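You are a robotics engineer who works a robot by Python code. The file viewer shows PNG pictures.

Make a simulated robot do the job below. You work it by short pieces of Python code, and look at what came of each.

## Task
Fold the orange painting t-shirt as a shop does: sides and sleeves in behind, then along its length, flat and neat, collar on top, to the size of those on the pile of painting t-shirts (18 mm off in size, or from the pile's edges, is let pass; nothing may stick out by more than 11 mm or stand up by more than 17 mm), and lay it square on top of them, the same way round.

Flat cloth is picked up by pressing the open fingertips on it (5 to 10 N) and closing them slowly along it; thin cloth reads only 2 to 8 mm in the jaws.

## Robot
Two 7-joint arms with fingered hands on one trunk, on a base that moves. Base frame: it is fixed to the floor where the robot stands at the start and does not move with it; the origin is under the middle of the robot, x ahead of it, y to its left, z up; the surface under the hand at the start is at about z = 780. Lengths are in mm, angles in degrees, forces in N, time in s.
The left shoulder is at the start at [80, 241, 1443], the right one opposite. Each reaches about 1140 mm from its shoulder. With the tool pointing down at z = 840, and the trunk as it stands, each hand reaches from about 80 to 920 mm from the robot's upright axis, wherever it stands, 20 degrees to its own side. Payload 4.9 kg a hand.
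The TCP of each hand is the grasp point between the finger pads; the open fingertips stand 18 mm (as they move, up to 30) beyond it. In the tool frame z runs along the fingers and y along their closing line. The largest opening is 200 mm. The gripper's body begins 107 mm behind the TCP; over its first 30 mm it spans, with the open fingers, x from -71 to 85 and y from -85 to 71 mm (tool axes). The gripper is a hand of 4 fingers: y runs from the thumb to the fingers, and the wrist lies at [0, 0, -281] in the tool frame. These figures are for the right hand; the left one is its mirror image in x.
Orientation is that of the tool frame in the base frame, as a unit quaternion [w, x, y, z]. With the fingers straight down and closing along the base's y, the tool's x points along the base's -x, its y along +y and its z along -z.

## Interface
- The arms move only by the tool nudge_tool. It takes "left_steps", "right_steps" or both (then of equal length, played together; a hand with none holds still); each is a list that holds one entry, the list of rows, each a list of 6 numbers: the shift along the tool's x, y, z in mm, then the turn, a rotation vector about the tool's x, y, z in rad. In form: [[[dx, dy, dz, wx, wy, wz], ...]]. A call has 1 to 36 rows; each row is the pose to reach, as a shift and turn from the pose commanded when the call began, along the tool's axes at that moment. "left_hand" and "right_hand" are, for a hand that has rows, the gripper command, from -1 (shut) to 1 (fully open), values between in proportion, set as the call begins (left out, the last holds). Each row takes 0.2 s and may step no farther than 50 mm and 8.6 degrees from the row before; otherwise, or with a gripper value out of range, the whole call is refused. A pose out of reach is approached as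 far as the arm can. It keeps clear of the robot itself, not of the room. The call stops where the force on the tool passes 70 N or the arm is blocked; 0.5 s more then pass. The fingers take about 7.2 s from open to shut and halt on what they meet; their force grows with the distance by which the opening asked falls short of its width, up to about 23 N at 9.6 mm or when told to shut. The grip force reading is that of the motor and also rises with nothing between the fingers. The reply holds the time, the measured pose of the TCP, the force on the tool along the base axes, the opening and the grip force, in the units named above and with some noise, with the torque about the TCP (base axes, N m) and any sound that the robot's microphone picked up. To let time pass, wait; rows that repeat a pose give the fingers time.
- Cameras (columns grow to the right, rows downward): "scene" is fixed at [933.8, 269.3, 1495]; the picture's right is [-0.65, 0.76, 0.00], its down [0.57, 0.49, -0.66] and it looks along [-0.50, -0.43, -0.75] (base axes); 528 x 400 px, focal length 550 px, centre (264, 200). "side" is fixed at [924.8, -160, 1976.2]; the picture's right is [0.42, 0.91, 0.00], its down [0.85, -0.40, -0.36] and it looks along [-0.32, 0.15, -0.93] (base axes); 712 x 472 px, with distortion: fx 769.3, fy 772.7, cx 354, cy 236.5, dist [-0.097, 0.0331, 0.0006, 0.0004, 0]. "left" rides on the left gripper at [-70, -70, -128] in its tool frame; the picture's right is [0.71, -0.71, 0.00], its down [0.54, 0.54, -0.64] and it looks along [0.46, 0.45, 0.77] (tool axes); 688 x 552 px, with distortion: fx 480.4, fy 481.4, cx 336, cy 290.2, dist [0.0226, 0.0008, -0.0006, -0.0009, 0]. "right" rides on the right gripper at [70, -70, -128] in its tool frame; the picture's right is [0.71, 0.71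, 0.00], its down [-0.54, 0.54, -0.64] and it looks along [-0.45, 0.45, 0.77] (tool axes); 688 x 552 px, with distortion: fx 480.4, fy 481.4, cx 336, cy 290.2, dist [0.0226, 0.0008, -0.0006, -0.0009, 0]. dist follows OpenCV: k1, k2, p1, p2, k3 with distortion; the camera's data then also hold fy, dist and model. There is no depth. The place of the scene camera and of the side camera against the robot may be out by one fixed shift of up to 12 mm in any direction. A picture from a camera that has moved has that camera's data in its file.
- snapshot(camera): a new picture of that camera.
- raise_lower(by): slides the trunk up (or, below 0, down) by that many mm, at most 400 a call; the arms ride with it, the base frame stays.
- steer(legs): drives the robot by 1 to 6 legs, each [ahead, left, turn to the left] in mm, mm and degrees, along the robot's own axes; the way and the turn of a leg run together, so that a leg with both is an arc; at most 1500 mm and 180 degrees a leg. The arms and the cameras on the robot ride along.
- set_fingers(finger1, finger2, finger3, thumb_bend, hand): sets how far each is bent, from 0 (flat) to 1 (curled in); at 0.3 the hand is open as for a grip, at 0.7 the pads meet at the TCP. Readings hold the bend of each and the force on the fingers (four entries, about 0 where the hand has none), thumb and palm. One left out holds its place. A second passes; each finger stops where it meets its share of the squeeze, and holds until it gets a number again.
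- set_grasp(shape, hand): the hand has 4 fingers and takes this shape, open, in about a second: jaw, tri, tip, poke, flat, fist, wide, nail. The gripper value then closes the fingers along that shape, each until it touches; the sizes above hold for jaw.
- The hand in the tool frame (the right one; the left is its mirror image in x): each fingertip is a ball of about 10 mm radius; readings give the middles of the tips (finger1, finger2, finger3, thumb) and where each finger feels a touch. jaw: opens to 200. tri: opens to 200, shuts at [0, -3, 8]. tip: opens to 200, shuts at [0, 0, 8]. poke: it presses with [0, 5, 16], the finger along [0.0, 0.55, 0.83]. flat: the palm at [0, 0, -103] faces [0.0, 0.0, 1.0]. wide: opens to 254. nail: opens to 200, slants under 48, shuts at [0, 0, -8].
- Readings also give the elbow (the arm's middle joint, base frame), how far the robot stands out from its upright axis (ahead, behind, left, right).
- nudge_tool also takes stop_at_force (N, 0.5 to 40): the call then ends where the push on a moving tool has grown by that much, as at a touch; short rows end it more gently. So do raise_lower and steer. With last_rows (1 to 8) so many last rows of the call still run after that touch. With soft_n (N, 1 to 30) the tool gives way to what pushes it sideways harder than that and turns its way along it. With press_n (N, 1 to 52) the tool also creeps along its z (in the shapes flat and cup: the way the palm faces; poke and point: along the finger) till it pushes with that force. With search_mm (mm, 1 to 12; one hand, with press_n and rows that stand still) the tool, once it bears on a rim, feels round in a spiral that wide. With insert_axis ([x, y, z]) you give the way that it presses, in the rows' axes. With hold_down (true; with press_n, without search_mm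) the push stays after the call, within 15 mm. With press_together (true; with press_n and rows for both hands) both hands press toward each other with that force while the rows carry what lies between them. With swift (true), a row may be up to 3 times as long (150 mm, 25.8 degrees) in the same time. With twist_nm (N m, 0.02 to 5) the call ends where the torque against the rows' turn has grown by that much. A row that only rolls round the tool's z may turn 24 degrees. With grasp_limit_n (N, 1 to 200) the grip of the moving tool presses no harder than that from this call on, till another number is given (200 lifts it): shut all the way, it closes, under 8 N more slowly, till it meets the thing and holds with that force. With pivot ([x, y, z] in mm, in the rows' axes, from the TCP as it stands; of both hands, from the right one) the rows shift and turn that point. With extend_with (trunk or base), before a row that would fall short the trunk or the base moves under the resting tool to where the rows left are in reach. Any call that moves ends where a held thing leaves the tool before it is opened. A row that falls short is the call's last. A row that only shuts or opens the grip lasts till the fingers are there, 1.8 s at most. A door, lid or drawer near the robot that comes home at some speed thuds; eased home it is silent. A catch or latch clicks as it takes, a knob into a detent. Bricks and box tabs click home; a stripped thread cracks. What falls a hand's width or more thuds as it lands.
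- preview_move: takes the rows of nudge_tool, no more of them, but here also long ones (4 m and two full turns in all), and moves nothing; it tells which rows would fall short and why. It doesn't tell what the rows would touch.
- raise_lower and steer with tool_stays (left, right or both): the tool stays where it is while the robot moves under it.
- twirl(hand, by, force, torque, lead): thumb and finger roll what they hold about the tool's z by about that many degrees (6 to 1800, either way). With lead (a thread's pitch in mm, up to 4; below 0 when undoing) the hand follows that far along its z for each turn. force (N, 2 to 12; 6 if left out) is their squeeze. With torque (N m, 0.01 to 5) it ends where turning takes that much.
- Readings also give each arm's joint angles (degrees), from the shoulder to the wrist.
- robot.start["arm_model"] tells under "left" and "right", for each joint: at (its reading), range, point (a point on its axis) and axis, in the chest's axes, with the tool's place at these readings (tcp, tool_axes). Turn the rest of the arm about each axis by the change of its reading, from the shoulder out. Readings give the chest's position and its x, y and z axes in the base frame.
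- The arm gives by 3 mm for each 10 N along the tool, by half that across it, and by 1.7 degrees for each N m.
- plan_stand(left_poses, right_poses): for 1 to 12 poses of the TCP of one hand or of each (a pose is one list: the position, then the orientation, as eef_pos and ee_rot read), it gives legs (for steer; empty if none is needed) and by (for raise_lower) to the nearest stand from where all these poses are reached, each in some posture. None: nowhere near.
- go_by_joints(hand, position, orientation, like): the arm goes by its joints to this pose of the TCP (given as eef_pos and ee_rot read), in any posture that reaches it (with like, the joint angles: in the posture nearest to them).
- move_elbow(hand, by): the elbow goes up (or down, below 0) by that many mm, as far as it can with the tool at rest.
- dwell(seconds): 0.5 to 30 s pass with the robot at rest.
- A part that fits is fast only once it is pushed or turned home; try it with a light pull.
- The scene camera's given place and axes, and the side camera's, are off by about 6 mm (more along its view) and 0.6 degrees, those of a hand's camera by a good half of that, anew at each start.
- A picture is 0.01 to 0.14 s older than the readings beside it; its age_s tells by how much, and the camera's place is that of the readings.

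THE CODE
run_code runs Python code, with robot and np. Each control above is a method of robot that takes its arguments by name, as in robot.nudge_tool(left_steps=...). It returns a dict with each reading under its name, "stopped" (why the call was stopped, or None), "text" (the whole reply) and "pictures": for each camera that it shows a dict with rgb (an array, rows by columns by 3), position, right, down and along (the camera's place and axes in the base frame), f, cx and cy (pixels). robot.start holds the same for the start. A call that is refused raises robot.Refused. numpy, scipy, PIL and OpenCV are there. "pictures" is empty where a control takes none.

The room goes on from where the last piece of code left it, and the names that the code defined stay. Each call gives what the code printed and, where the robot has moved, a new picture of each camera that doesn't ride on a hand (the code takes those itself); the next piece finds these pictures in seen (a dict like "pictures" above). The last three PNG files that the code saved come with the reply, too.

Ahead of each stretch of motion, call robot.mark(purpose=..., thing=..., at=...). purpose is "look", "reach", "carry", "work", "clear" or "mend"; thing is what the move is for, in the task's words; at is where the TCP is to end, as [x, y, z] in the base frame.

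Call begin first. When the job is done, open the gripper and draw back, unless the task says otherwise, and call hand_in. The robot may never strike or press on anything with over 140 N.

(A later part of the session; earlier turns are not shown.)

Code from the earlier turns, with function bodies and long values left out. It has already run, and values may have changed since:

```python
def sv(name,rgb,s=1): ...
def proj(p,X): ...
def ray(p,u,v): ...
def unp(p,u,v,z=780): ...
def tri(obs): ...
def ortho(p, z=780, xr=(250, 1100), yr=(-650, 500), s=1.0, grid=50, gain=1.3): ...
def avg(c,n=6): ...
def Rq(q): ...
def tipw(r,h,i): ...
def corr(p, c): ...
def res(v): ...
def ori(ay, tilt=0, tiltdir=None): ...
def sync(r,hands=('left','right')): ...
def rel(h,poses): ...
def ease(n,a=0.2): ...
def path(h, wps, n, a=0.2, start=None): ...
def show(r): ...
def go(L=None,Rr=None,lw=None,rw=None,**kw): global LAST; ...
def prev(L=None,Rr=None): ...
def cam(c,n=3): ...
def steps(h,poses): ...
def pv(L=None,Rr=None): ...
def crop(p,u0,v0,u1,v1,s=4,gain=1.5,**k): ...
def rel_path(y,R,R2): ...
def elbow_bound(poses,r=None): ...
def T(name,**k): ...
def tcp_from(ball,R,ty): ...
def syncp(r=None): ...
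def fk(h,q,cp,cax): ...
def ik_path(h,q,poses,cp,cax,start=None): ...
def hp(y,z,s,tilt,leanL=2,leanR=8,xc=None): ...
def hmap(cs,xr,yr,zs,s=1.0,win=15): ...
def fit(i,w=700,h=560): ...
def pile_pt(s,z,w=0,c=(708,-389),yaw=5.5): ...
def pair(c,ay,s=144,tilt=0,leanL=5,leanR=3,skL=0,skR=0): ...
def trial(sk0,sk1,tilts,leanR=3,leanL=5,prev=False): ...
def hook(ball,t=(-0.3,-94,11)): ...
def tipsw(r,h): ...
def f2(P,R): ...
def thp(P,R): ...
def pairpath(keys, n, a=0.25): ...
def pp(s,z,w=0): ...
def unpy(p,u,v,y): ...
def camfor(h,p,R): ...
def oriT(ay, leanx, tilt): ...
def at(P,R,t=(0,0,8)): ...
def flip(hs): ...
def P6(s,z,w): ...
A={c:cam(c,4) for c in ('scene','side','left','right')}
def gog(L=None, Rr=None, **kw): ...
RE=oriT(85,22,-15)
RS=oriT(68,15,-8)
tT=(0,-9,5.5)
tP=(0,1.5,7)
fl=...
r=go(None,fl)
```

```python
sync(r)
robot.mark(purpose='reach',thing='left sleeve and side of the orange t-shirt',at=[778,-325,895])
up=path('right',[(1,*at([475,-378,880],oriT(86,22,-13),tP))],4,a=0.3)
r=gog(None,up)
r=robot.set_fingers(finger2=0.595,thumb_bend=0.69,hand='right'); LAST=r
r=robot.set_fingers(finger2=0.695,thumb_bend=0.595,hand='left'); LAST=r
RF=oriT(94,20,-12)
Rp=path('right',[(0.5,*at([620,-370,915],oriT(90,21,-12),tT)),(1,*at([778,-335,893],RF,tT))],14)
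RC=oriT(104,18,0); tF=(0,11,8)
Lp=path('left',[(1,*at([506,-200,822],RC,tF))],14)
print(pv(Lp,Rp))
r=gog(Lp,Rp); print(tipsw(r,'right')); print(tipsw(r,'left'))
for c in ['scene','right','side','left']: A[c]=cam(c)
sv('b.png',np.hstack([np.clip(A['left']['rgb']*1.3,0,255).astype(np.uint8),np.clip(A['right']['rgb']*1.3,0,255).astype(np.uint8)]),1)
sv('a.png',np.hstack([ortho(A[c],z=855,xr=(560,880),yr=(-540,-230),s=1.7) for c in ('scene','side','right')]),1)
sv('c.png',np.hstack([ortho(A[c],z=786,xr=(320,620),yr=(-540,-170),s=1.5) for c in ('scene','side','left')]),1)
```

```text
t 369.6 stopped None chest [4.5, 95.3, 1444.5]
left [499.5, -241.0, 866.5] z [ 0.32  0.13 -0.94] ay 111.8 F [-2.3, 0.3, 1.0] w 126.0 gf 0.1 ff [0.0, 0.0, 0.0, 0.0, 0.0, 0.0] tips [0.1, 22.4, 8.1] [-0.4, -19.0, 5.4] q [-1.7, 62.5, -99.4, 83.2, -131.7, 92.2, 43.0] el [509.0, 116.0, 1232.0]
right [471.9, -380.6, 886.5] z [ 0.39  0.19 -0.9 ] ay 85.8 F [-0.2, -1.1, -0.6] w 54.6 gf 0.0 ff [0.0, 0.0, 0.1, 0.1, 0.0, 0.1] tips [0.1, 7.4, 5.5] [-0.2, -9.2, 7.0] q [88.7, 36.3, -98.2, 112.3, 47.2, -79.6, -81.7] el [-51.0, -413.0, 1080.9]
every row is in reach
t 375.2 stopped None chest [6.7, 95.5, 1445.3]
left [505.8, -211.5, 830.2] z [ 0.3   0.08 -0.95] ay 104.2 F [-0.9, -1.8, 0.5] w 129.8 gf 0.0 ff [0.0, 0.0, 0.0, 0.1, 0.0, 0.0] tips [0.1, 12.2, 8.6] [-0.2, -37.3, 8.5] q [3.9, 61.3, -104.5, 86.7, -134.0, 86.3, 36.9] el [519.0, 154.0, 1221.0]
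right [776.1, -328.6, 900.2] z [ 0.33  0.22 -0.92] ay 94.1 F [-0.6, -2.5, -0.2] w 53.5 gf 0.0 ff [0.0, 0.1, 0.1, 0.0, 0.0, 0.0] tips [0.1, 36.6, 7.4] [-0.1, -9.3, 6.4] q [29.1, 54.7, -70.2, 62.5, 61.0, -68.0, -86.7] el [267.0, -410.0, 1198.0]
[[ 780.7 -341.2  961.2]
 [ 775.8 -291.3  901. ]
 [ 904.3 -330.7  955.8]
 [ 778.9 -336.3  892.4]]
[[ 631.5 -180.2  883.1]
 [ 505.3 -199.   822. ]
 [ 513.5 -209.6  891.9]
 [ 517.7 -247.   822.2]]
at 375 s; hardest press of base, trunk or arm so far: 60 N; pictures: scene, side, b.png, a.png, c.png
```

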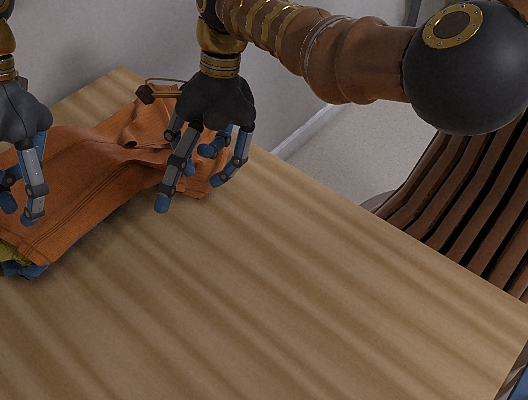

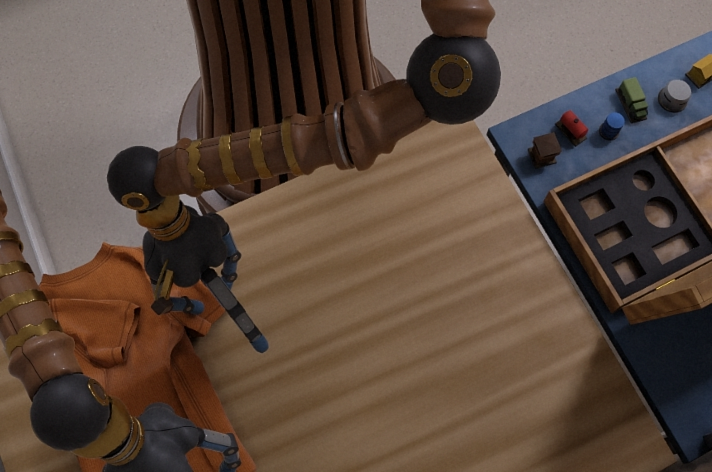

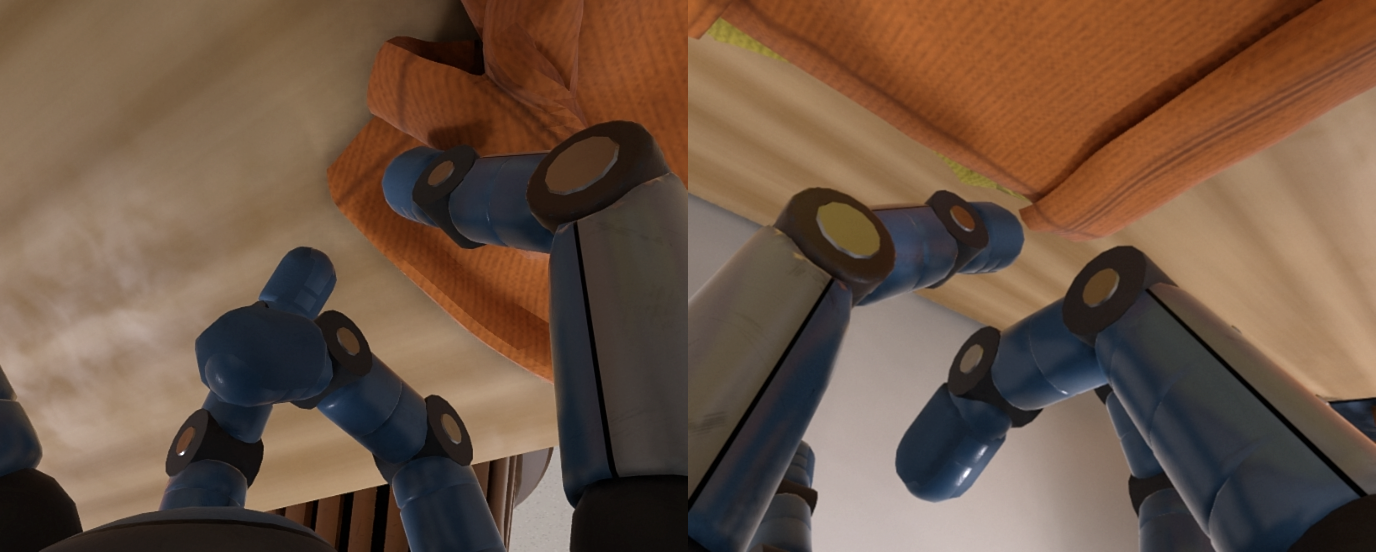

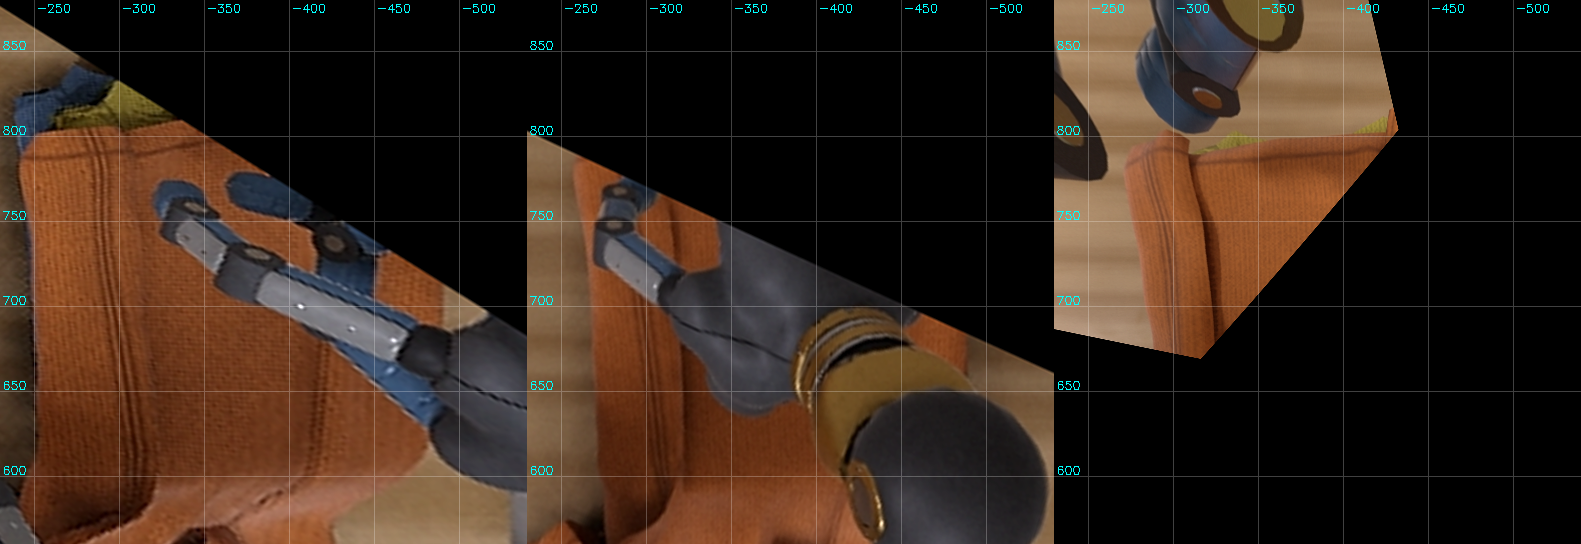

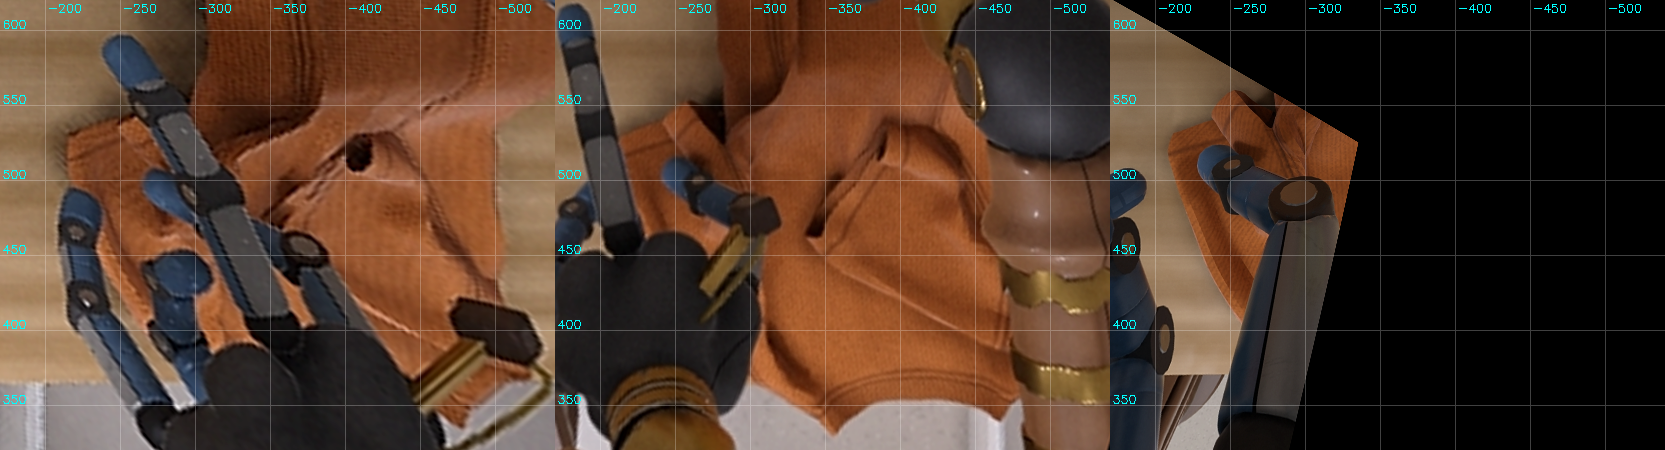

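```python
RF=oriT(96,20,-10)
Rp=path('right',[(0.6,*at([774,-328,862],RF,tT)),(1,*at([774,-322.5,856.3],RF,tT))],7)
RC=oriT(104,18,1.5)
Lp=path('left',[(0.6,*at([503,-200,797],RC,tF)),(1,*at([503,-202,790],RC,tF))],7)
r=gog(Lp+[Lp[-1]]*2,Rp+[Rp[-1]]*2); print(tipsw(r,'right')); print(tipsw(r,'left'))
for c in ['right','left']: A[c]=cam(c)
sv('b.png',np.hstack([np.clip(A['left']['rgb']*1.3,0,255).astype(np.uint8),np.clip(A['right']['rgb']*1.3,0,255).astype(np.uint8)]),1)
```

```text
t 377.4 stopped None chest [6.2, 96.4, 1445.4]
left [503.6, -212.8, 800.5] z [ 0.31  0.05 -0.95] ay 104.2 F [-0.6, 2.7, 7.5] w 129.8 gf 4.4 ff [0.0, 8.6, 0.0, 0.0, 0.0, 0.1] tips [0.1, 12.2, 8.6] [-0.2, -37.3, 8.5] q [3.6, 59.3, -106.0, 84.3, -136.6, 82.8, 37.5] el [510.0, 154.0, 1208.0]
right [771.4, -315.2, 862.9] z [ 0.32  0.2  -0.93] ay 95.8 F [-1.4, -2.6, 1.9] w 53.9 gf 0.0 ff [0.1, 0.0, 0.1, 0.0, 0.0, 0.0] tips [0.1, 36.6, 7.4] [-0.1, -9.3, 6.4] q [27.9, 52.6, -71.5, 60.9, 58.3, -65.2, -88.1] el [266.0, -397.0, 1185.0]
[[ 776.1 -325.3  924.4]
 [ 770.  -277.9  862.3]
 [ 899.3 -311.4  919. ]
 [ 774.5 -323.1  855.4]]
[[ 629.  -180.2  853.5]
 [ 503.2 -200.6  792. ]
 [ 510.9 -209.3  862.2]
 [ 515.5 -248.5  793.5]]
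at 377 s; hardest press of base, trunk or arm so far: 60 N; pictures: scene, side, b.png
```

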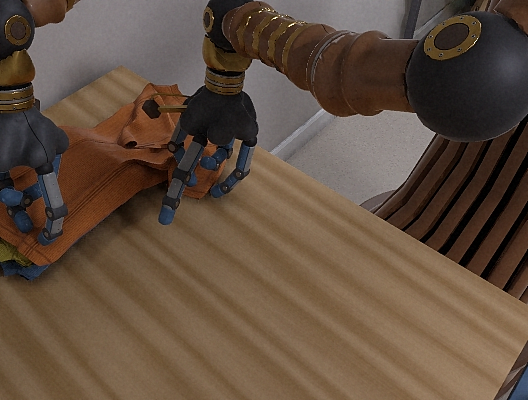

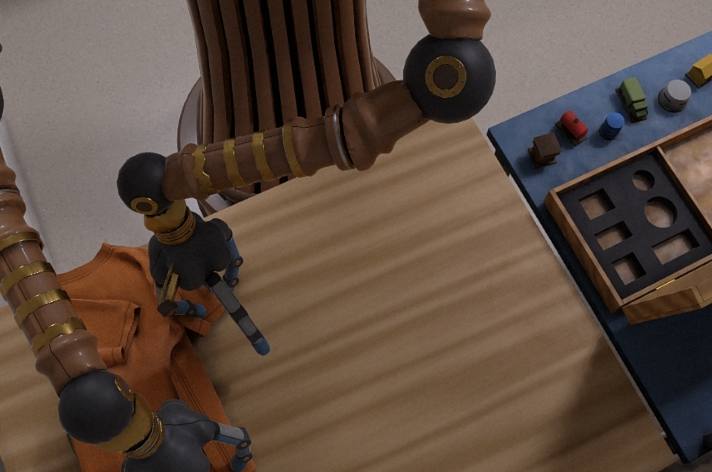

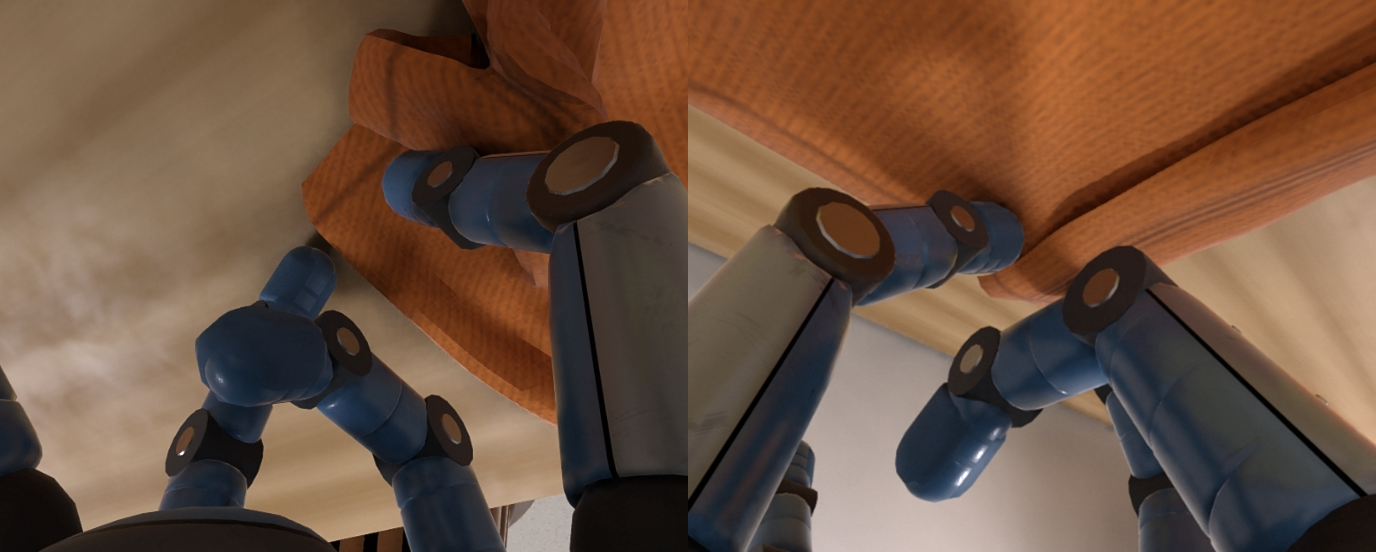

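```python
r=robot.set_fingers(thumb_bend=0.73,hand='left'); LAST=r
r=robot.set_fingers(finger2=0.73,hand='right'); LAST=r; show(r)
r=robot.set_fingers(thumb_bend=0.73,finger2=0.72,hand='left'); LAST=r
r=robot.set_fingers(finger2=0.73,thumb_bend=0.72,hand='right'); LAST=r; show(r)
print(tipsw(r,'right')); print(tipsw(r,'left'))
for c in ['right','left','scene']: A[c]=cam(c)
sv('b.png',np.hstack([np.clip(A['left']['rgb']*1.3,0,255).astype(np.uint8),np.clip(A['right']['rgb']*1.3,0,255).astype(np.uint8)]),1)
sv('a.png',crop(A['scene'],0,100,260,290,3.5,1.4),1)
```

```text
t 380.9 stopped None chest [6.3, 95.9, 1445.3]
left [503.2, -214.2, 800.3] z [ 0.31  0.05 -0.95] ay 104.2 F [-0.3, -0.4, 4.7] w 124.9 gf 2.5 ff [0.0, 5.2, 0.0, 0.0, 0.1, 0.1] tips [0.0, 14.0, 8.3] [0.6, -6.7, 5.0] q [3.5, 59.3, -105.9, 84.3, -136.6, 82.7, 37.5] el [510.0, 154.0, 1208.0]
right [771.6, -316.1, 863.0] z [ 0.32  0.2  -0.93] ay 95.8 F [-1.7, -1.8, 2.6] w 54.6 gf 0.2 ff [0.1, 0.0, 0.0, 0.0, 0.0, 0.0] tips [0.2, 10.1, 7.2] [-0.1, -10.7, 7.6] q [27.8, 52.7, -71.4, 60.9, 58.3, -65.3, -88.1] el [267.0, -397.0, 1185.0]
t 382.8 stopped None chest [6.1, 96.4, 1445.3]
left [502.8, -212.9, 800.7] z [ 0.31  0.05 -0.95] ay 104.2 F [-2.3, 3.3, 6.0] w 124.9 gf 3.4 ff [0.1, 7.2, 0.0, 0.0, 0.1, 0.0] tips [-0.5, 11.0, 7.5] [-0.3, -8.1, 5.5] q [3.5, 59.4, -105.9, 84.3, -136.4, 82.8, 37.5] el [510.0, 154.0, 1208.0]
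right [771.6, -316.0, 863.2] z [ 0.32  0.2  -0.93] ay 95.8 F [-1.5, -2.5, 2.5] w 54.2 gf 0.0 ff [0.1, 0.0, 0.1, 0.1, 0.0, 0.0] tips [0.3, 11.4, 7.3] [0.5, -8.8, 7.3] q [27.8, 52.7, -71.4, 60.8, 58.3, -65.2, -88.2] el [267.0, -397.0, 1185.0]
[[ 776.3 -326.1  924.7]
 [ 772.5 -303.4  858.3]
 [ 899.5 -312.2  919.3]
 [ 774.4 -323.2  854.8]]
[[ 628.2 -180.3  853.7]
 [ 502.9 -201.7  793.5]
 [ 510.1 -209.5  862.4]
 [ 506.8 -220.4  795.8]]
at 383 s; hardest press of base, trunk or arm so far: 60 N; pictures: scene, side, b.png, a.png
```

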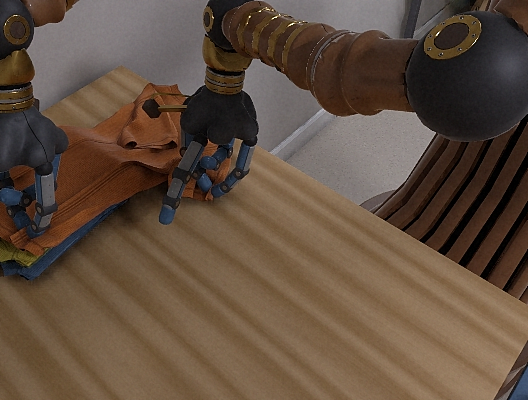

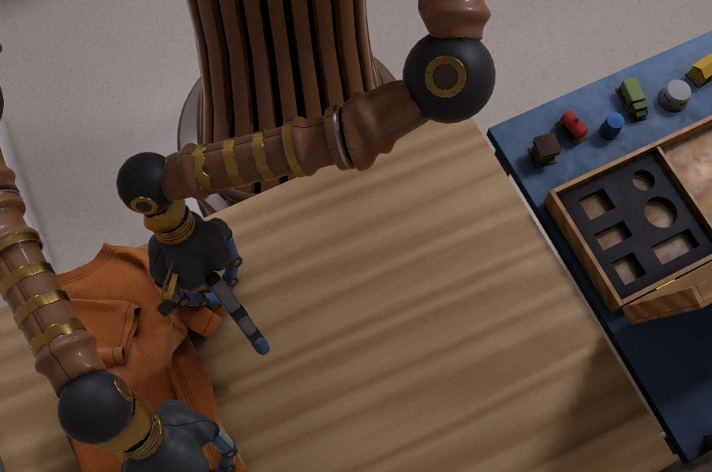

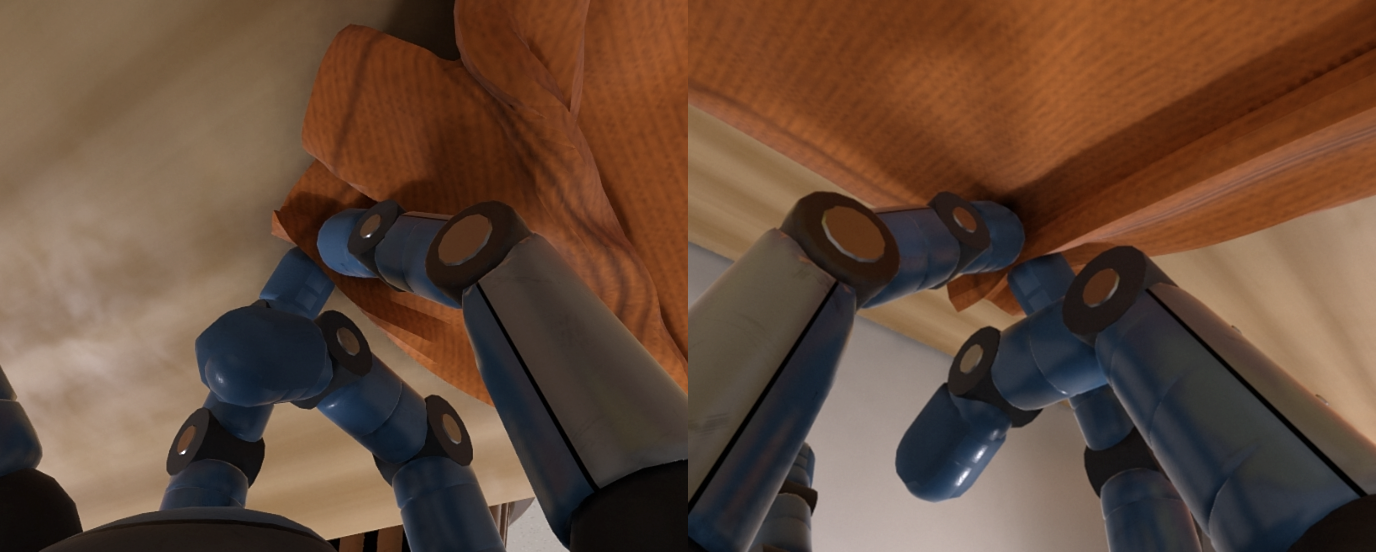

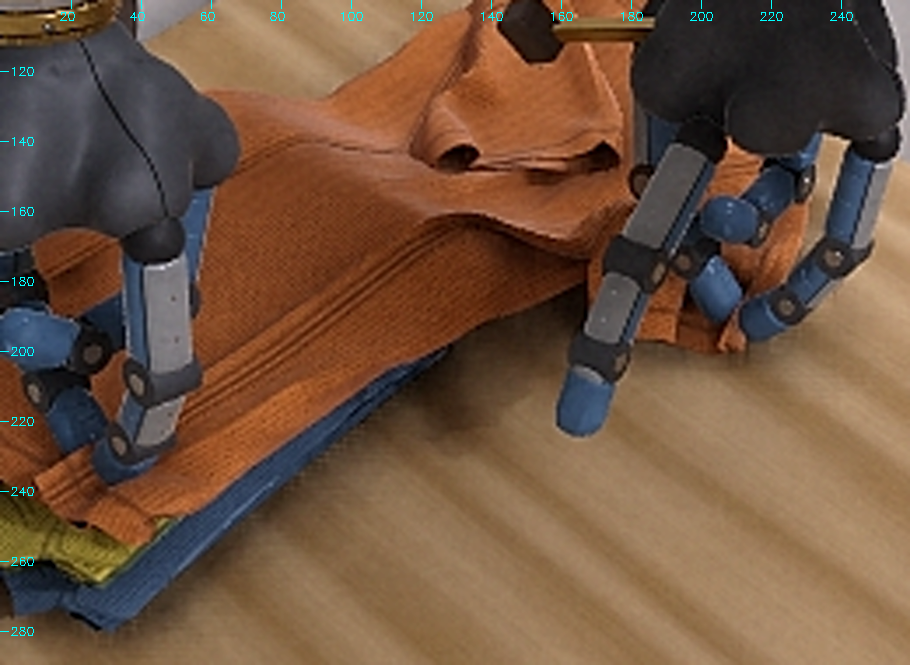

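```python
robot.mark(purpose='work',thing='left sleeve and side of the orange t-shirt',at=[455,-455,815])
tP=(0,1.5,7)
Rp=path('right',[(1,*at([774,-318,876],RF,tP))],6,a=0.3)
Lp=path('left',[(1,*at([500,-222,835],oriT(103,20,3),tP))],6,a=0.3)
r=go(Lp,Rp)
print(tipsw(r,'right')); print(tipsw(r,'left'))
for c in ['right','left','scene']: A[c]=cam(c)
sv('b.png',np.hstack([np.clip(A['left']['rgb']*1.3,0,255).astype(np.uint8),np.clip(A['right']['rgb']*1.3,0,255).astype(np.uint8)]),1)
sv('a.png',crop(A['scene'],0,100,260,290,3.5,1.4),1)
```

```text
t 384.6 stopped None chest [6.9, 95.7, 1445.3]
left [497.8, -224.0, 841.8] z [ 0.35  0.03 -0.94] ay 103.1 F [0.1, -0.1, -2.6] w 124.9 gf 0.0 ff [0.0, 0.0, 0.1, 0.1, 0.0, 0.1] tips [3.2, 11.2, 8.5] [0.0, -7.0, 6.3] q [3.4, 61.9, -105.3, 89.4, -137.0, 86.2, 39.8] el [520.0, 150.0, 1225.0]
right [772.4, -322.3, 881.8] z [ 0.32  0.2  -0.93] ay 95.8 F [0.5, 0.9, -1.0] w 54.2 gf 0.0 ff [0.0, 0.0, 0.0, 0.0, 0.1, 0.1] tips [0.3, 11.4, 7.3] [0.5, -8.8, 7.3] q [28.7, 53.5, -71.0, 62.7, 58.5, -67.1, -87.7] el [265.0, -404.0, 1190.0]
[[ 777.1 -332.4  943.3]
 [ 773.3 -309.7  876.9]
 [ 900.3 -318.5  937.9]
 [ 775.2 -329.5  873.4]]
[[ 621.5 -192.5  899.1]
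 [ 495.3 -213.6  832.1]
 [ 502.7 -219.5  903.7]
 [ 501.6 -230.6  836.3]]
at 385 s; hardest press of base, trunk or arm so far: 60 N; pictures: scene, side, b.png, a.png
```

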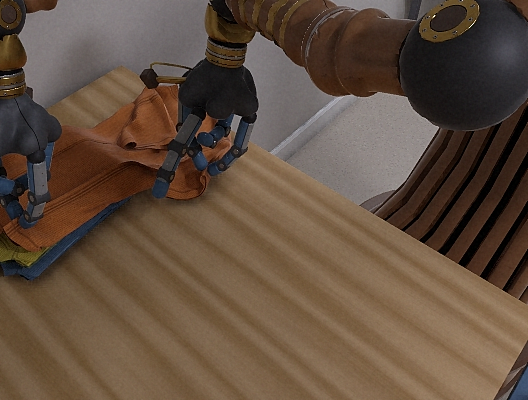

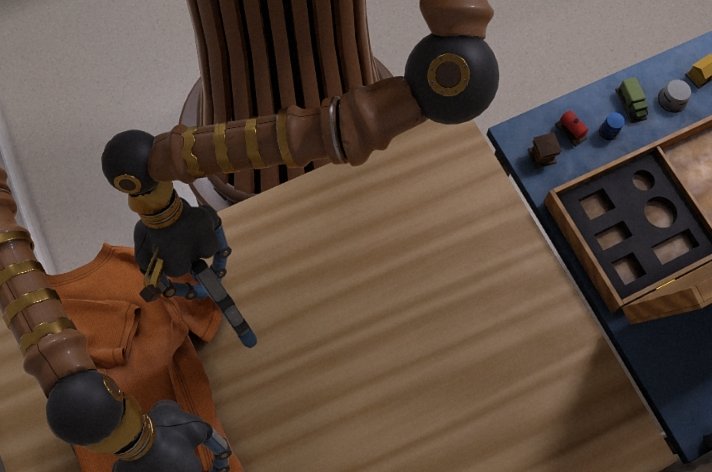

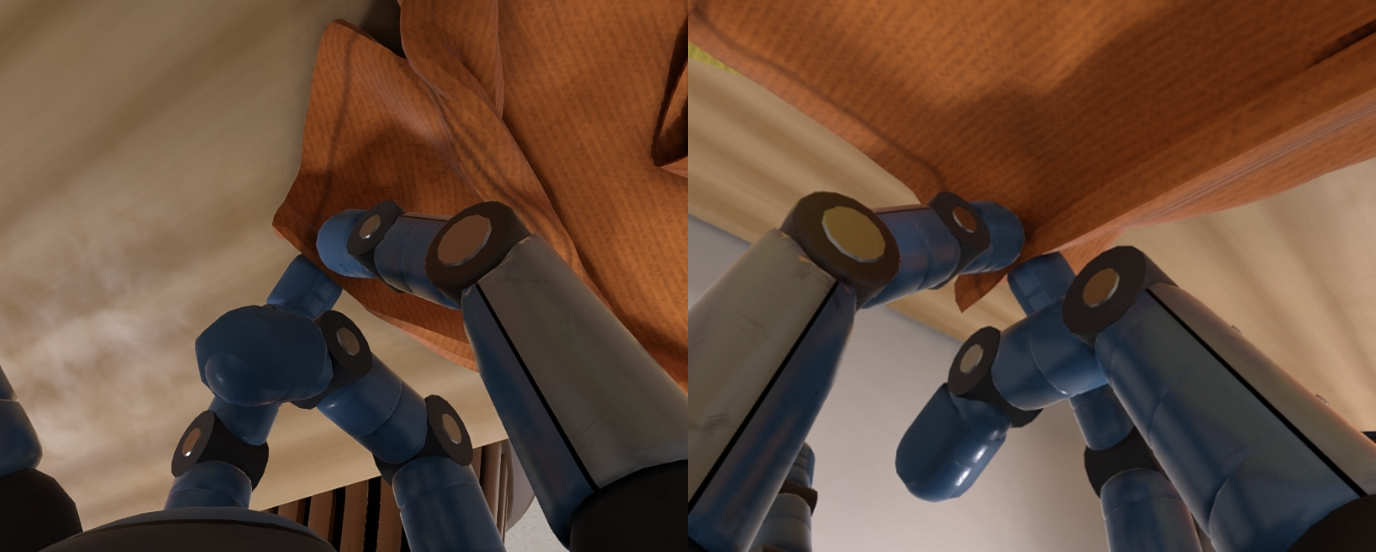

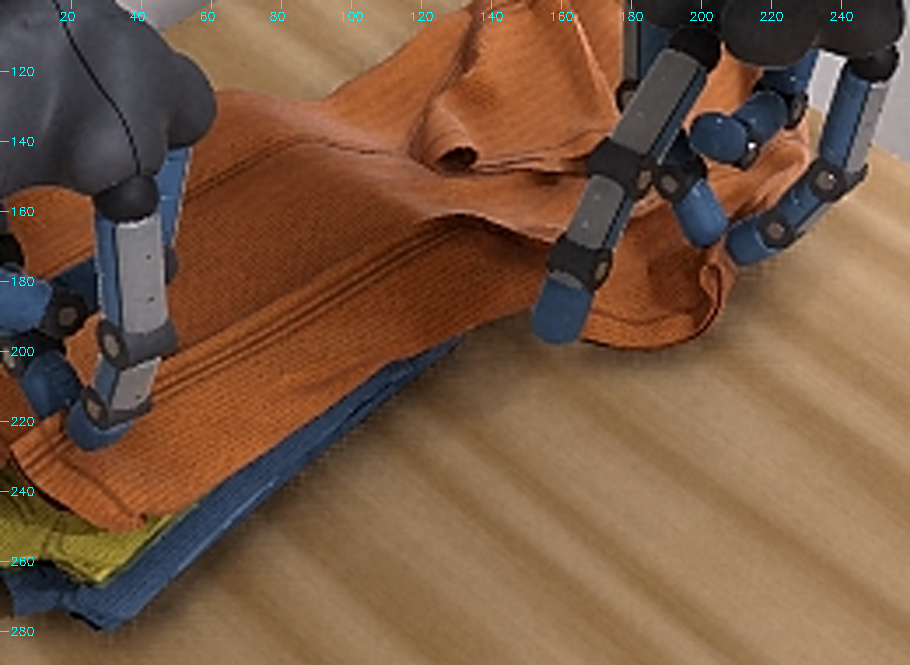

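```python
r=robot.set_fingers(thumb_bend=0.735,finger2=0.725,hand='left'); LAST=r
Rp=path('right',[(1,*at([773,-283,893],oriT(96,20,-8),tP))],8,a=0.3)
Lp=path('left',[(1,*at([487,-275,893],oriT(99,22,12),tP))],8,a=0.3)
r=go(Lp,Rp)
print(tipsw(r,'right')); print(tipsw(r,'left'))
for c in ['right','left','scene']: A[c]=cam(c)
sv('b.png',np.hstack([np.clip(A['left']['rgb']*1.3,0,255).astype(np.uint8),np.clip(A['right']['rgb']*1.3,0,255).astype(np.uint8)]),1)
sv('a.png',crop(A['scene'],0,100,260,290,3.5,1.4),1)
```

```text
t 387.5 stopped None chest [6.6, 95.6, 1444.0]
left [484.6, -275.5, 900.0] z [ 0.4  -0.14 -0.9 ] ay 98.8 F [0.2, 2.3, -0.3] w 124.9 gf 0.0 ff [0.1, 0.0, 0.0, 0.0, 0.0, 0.1] tips [3.3, 11.2, 8.4] [0.0, -7.0, 6.3] q [2.2, 64.3, -103.0, 95.3, -142.3, 85.8, 42.5] el [525.0, 139.0, 1242.0]
right [771.2, -287.1, 898.2] z [ 0.33  0.16 -0.93] ay 95.7 F [-1.6, -2.3, 0.9] w 54.2 gf 0.0 ff [0.1, 0.1, 0.1, 0.0, 0.1, 0.1] tips [0.3, 11.4, 7.3] [0.5, -8.8, 7.3] q [28.7, 53.9, -73.5, 68.8, 55.2, -68.7, -80.5] el [267.0, -404.0, 1190.0]
[[ 775.6 -295.   960. ]
 [ 772.2 -274.7  892.9]
 [ 898.9 -281.6  954.8]
 [ 774.  -294.6  890. ]]
[[ 606.6 -243.9  960.9]
 [ 483.3 -266.5  888.8]
 [ 486.  -262.1  960.7]
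 [ 488.2 -283.1  895.8]]
at 389 s; hardest press of base, trunk or arm so far: 60 N; pictures: scene, side, b.png, a.png
```

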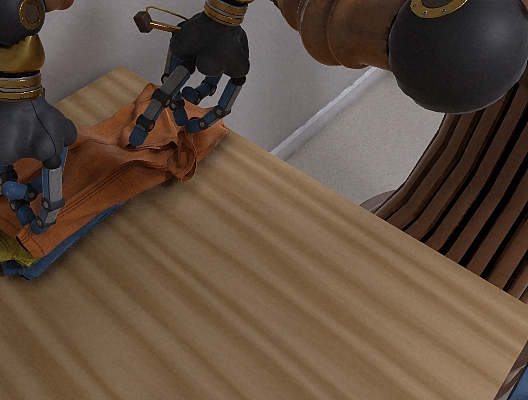

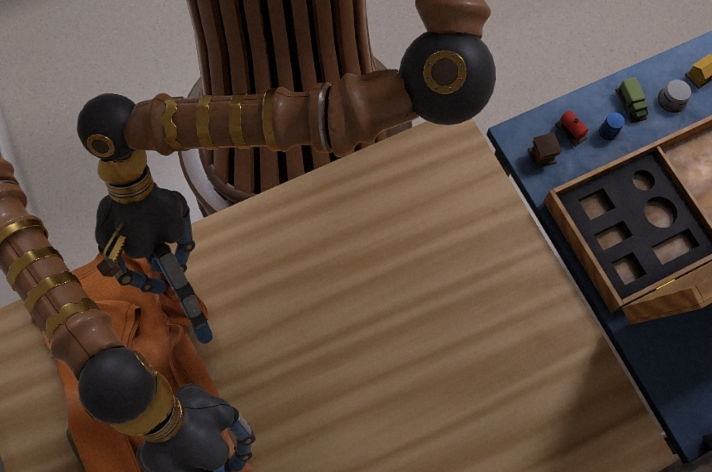

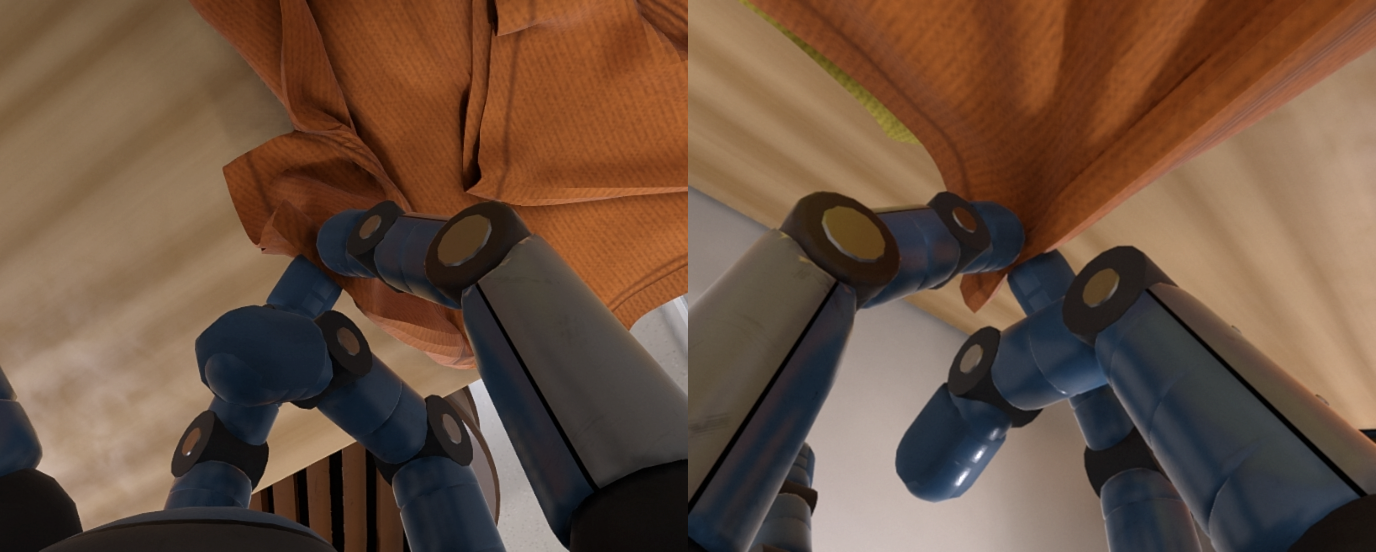

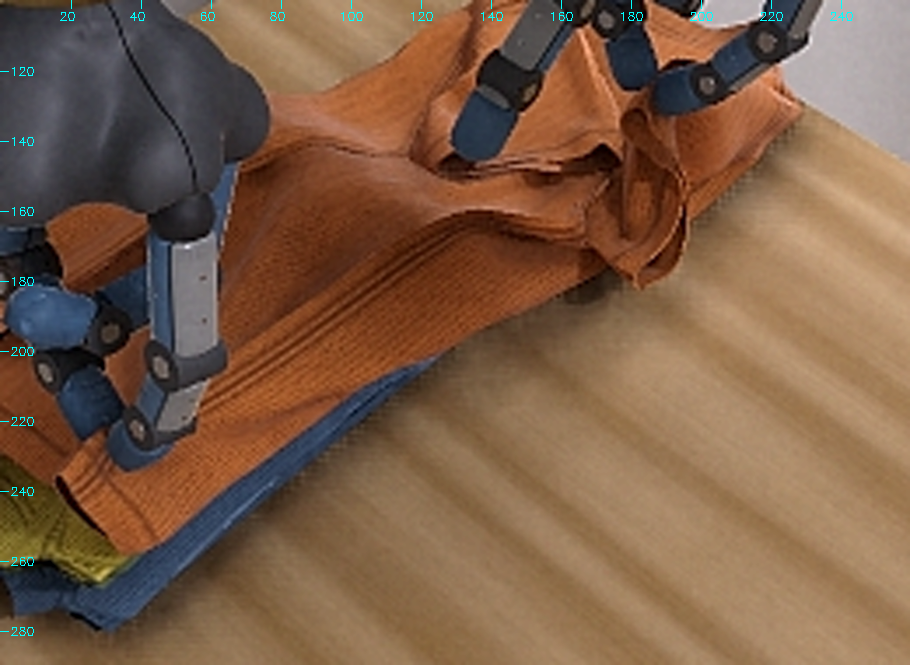

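```python
A['side']=cam('side')
sv('a.png',np.hstack([ortho(A[c],z=848,xr=(520,880),yr=(-540,-230),s=1.7) for c in ('scene','side','right')]),1)
sv('b.png',crop(A['right'],100,60,450,380,2.6,1.6,step=20),1)
```

```text
at 389 s; hardest press of base, trunk or arm so far: 60 N; pictures: a.png, b.png
```

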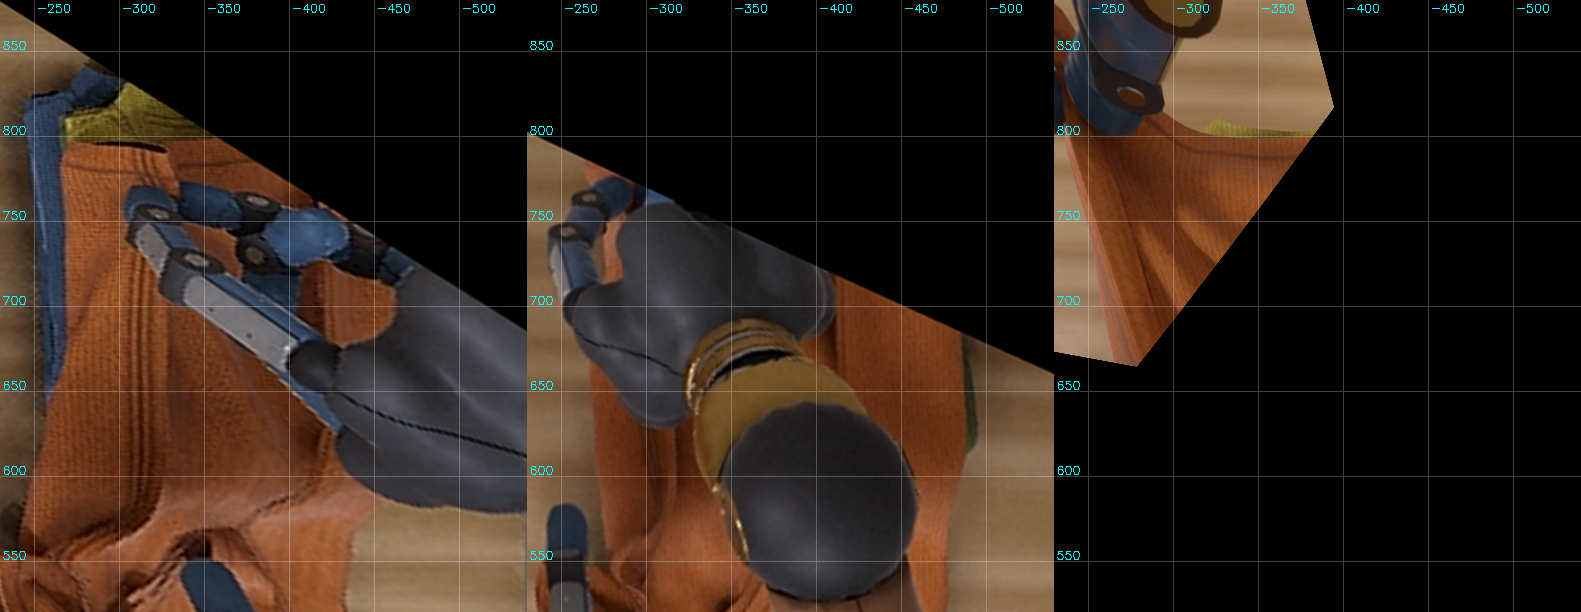

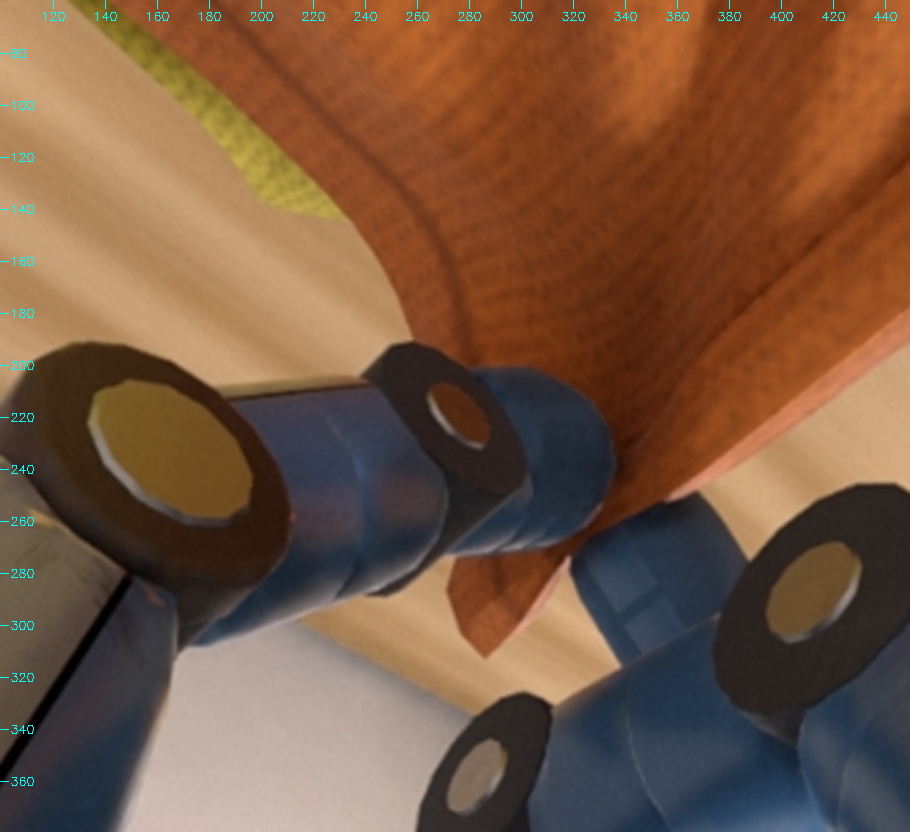

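```python
print(r['right_bend'])
r=robot.set_fingers(finger2=0.695,thumb_bend=0.69,hand='right'); LAST=r; show(r); print(r['right_bend'])
for c in ['right','scene']: A[c]=cam(c)
sv('b.png',np.clip(A['right']['rgb']*1.3,0,255).astype(np.uint8),1.3)
sv('a.png',crop(A['scene'],0,100,260,290,3.5,1.4),1)
```

```text
[1.0, 0.7, 0.04, 0.7]
t 389.4 stopped None chest [6.8, 95.7, 1444.0]
left [484.6, -275.4, 899.7] z [ 0.4  -0.14 -0.9 ] ay 98.8 F [0.2, 2.2, -0.4] w 124.9 gf 0.1 ff [0.0, 0.1, 0.0, 0.0, 0.0, 0.0] tips [3.3, 11.2, 8.4] [0.0, -7.0, 6.3] q [2.2, 64.3, -103.0, 95.4, -142.3, 85.7, 42.5] el [525.0, 139.0, 1242.0]
right [771.4, -286.9, 898.2] z [ 0.33  0.16 -0.93] ay 95.8 F [-1.3, -2.0, 1.1] w 53.5 gf 0.0 ff [0.0, 0.0, 0.1, 0.1, 0.0, 0.0] tips [0.4, 11.8, 8.9] [-0.4, -8.9, 6.2] q [28.6, 53.9, -73.5, 68.7, 55.2, -68.7, -80.6] el [267.0, -404.0, 1190.0]
[1.0, 0.69, 0.04, 0.7]
at 390 s; hardest press of base, trunk or arm so far: 60 N; pictures: scene, side, b.png, a.png
```

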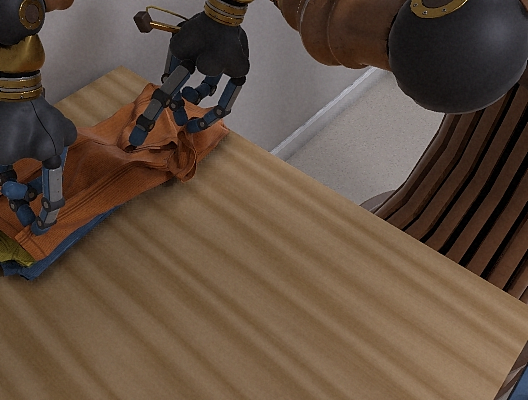

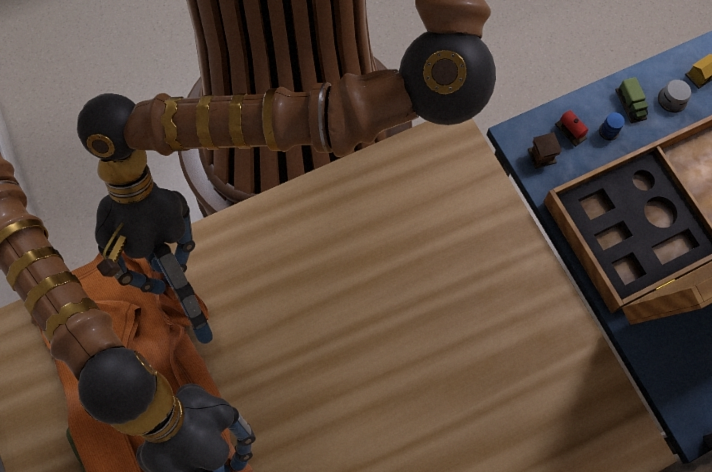

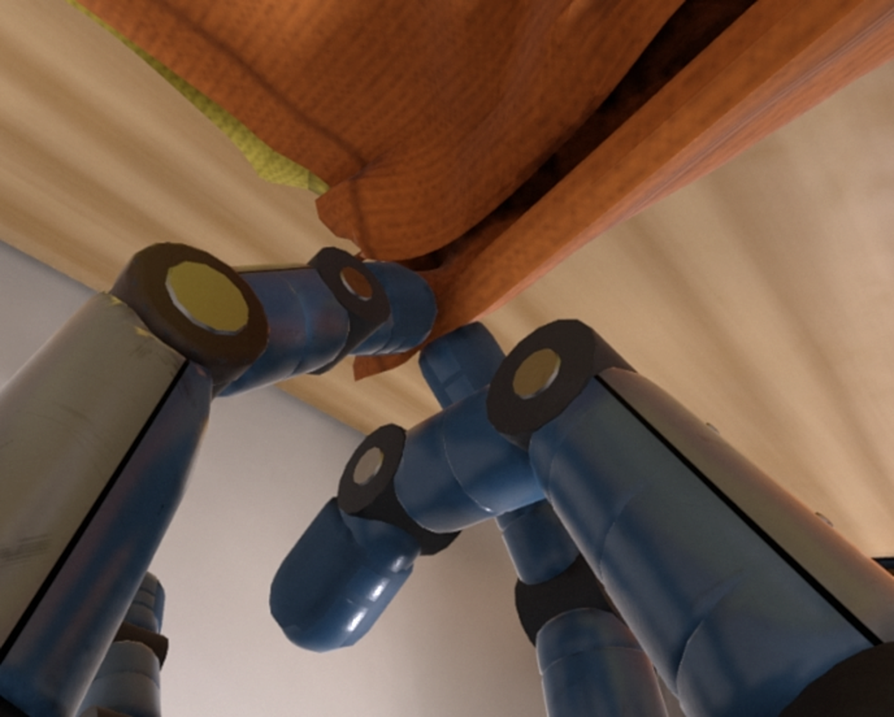

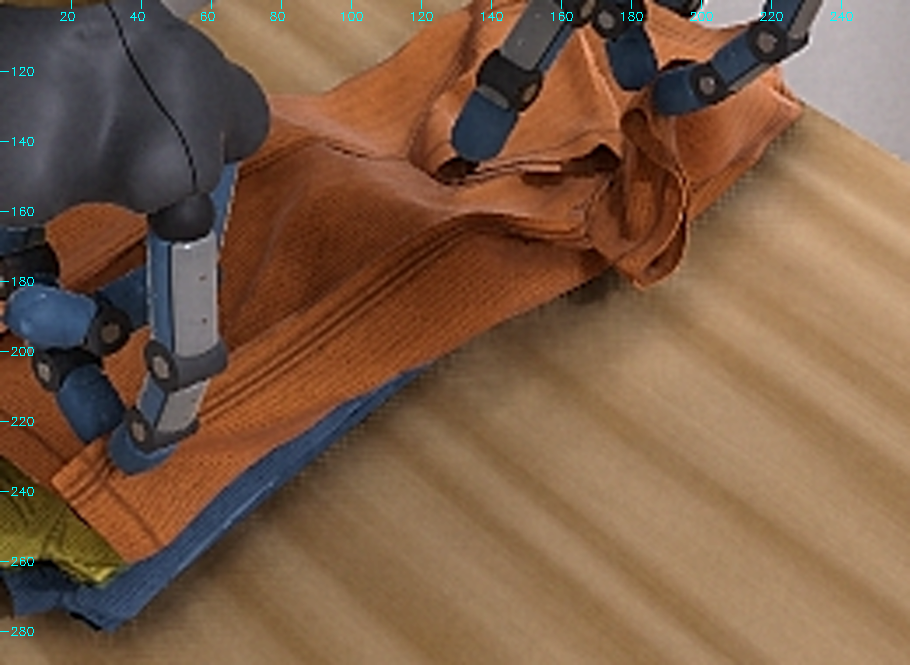

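```python
r=robot.set_fingers(finger2=0.73,thumb_bend=0.725,hand='right'); LAST=r
Rp=path('right',[(1,*at([771,-218,872],oriT(96,20,-8),tP))],8,a=0.3)
print(pv(None,Rp))
r=go(None,Rp)
for c in ['right','scene','side']: A[c]=cam(c)
sv('b.png',np.clip(A['right']['rgb']*1.3,0,255).astype(np.uint8),1.3)
sv('a.png',np.hstack([ortho(A[c],z=848,xr=(520,880),yr=(-540,-180),s=1.5) for c in ('scene','side','right')]),1)
```

```text
every row is in reach
t 392.3 stopped None chest [6.9, 96.1, 1444.0]
left [484.6, -275.3, 899.7] z [ 0.4  -0.14 -0.9 ] ay 98.8 F [0.4, 2.3, -0.3] w 124.9 gf 0.1 ff [0.0, 0.0, 0.0, 0.0, 0.0, 0.0] tips [3.3, 11.2, 8.4] [0.0, -7.0, 6.3] q [2.2, 64.3, -103.0, 95.3, -142.3, 85.7, 42.5] el [525.0, 139.0, 1242.0]
right [768.9, -221.5, 877.0] z [ 0.33  0.16 -0.93] ay 95.8 F [-1.3, -2.6, 1.3] w 53.9 gf 0.1 ff [0.0, 0.0, 0.0, 0.0, 0.0, 0.1] tips [-0.2, 11.6, 7.4] [0.2, -8.1, 5.6] q [25.0, 51.4, -74.3, 70.4, 51.1, -67.9, -74.8] el [274.0, -377.0, 1174.0]
at 392 s; hardest press of base, trunk or arm so far: 60 N; pictures: scene, side, b.png, a.png
```

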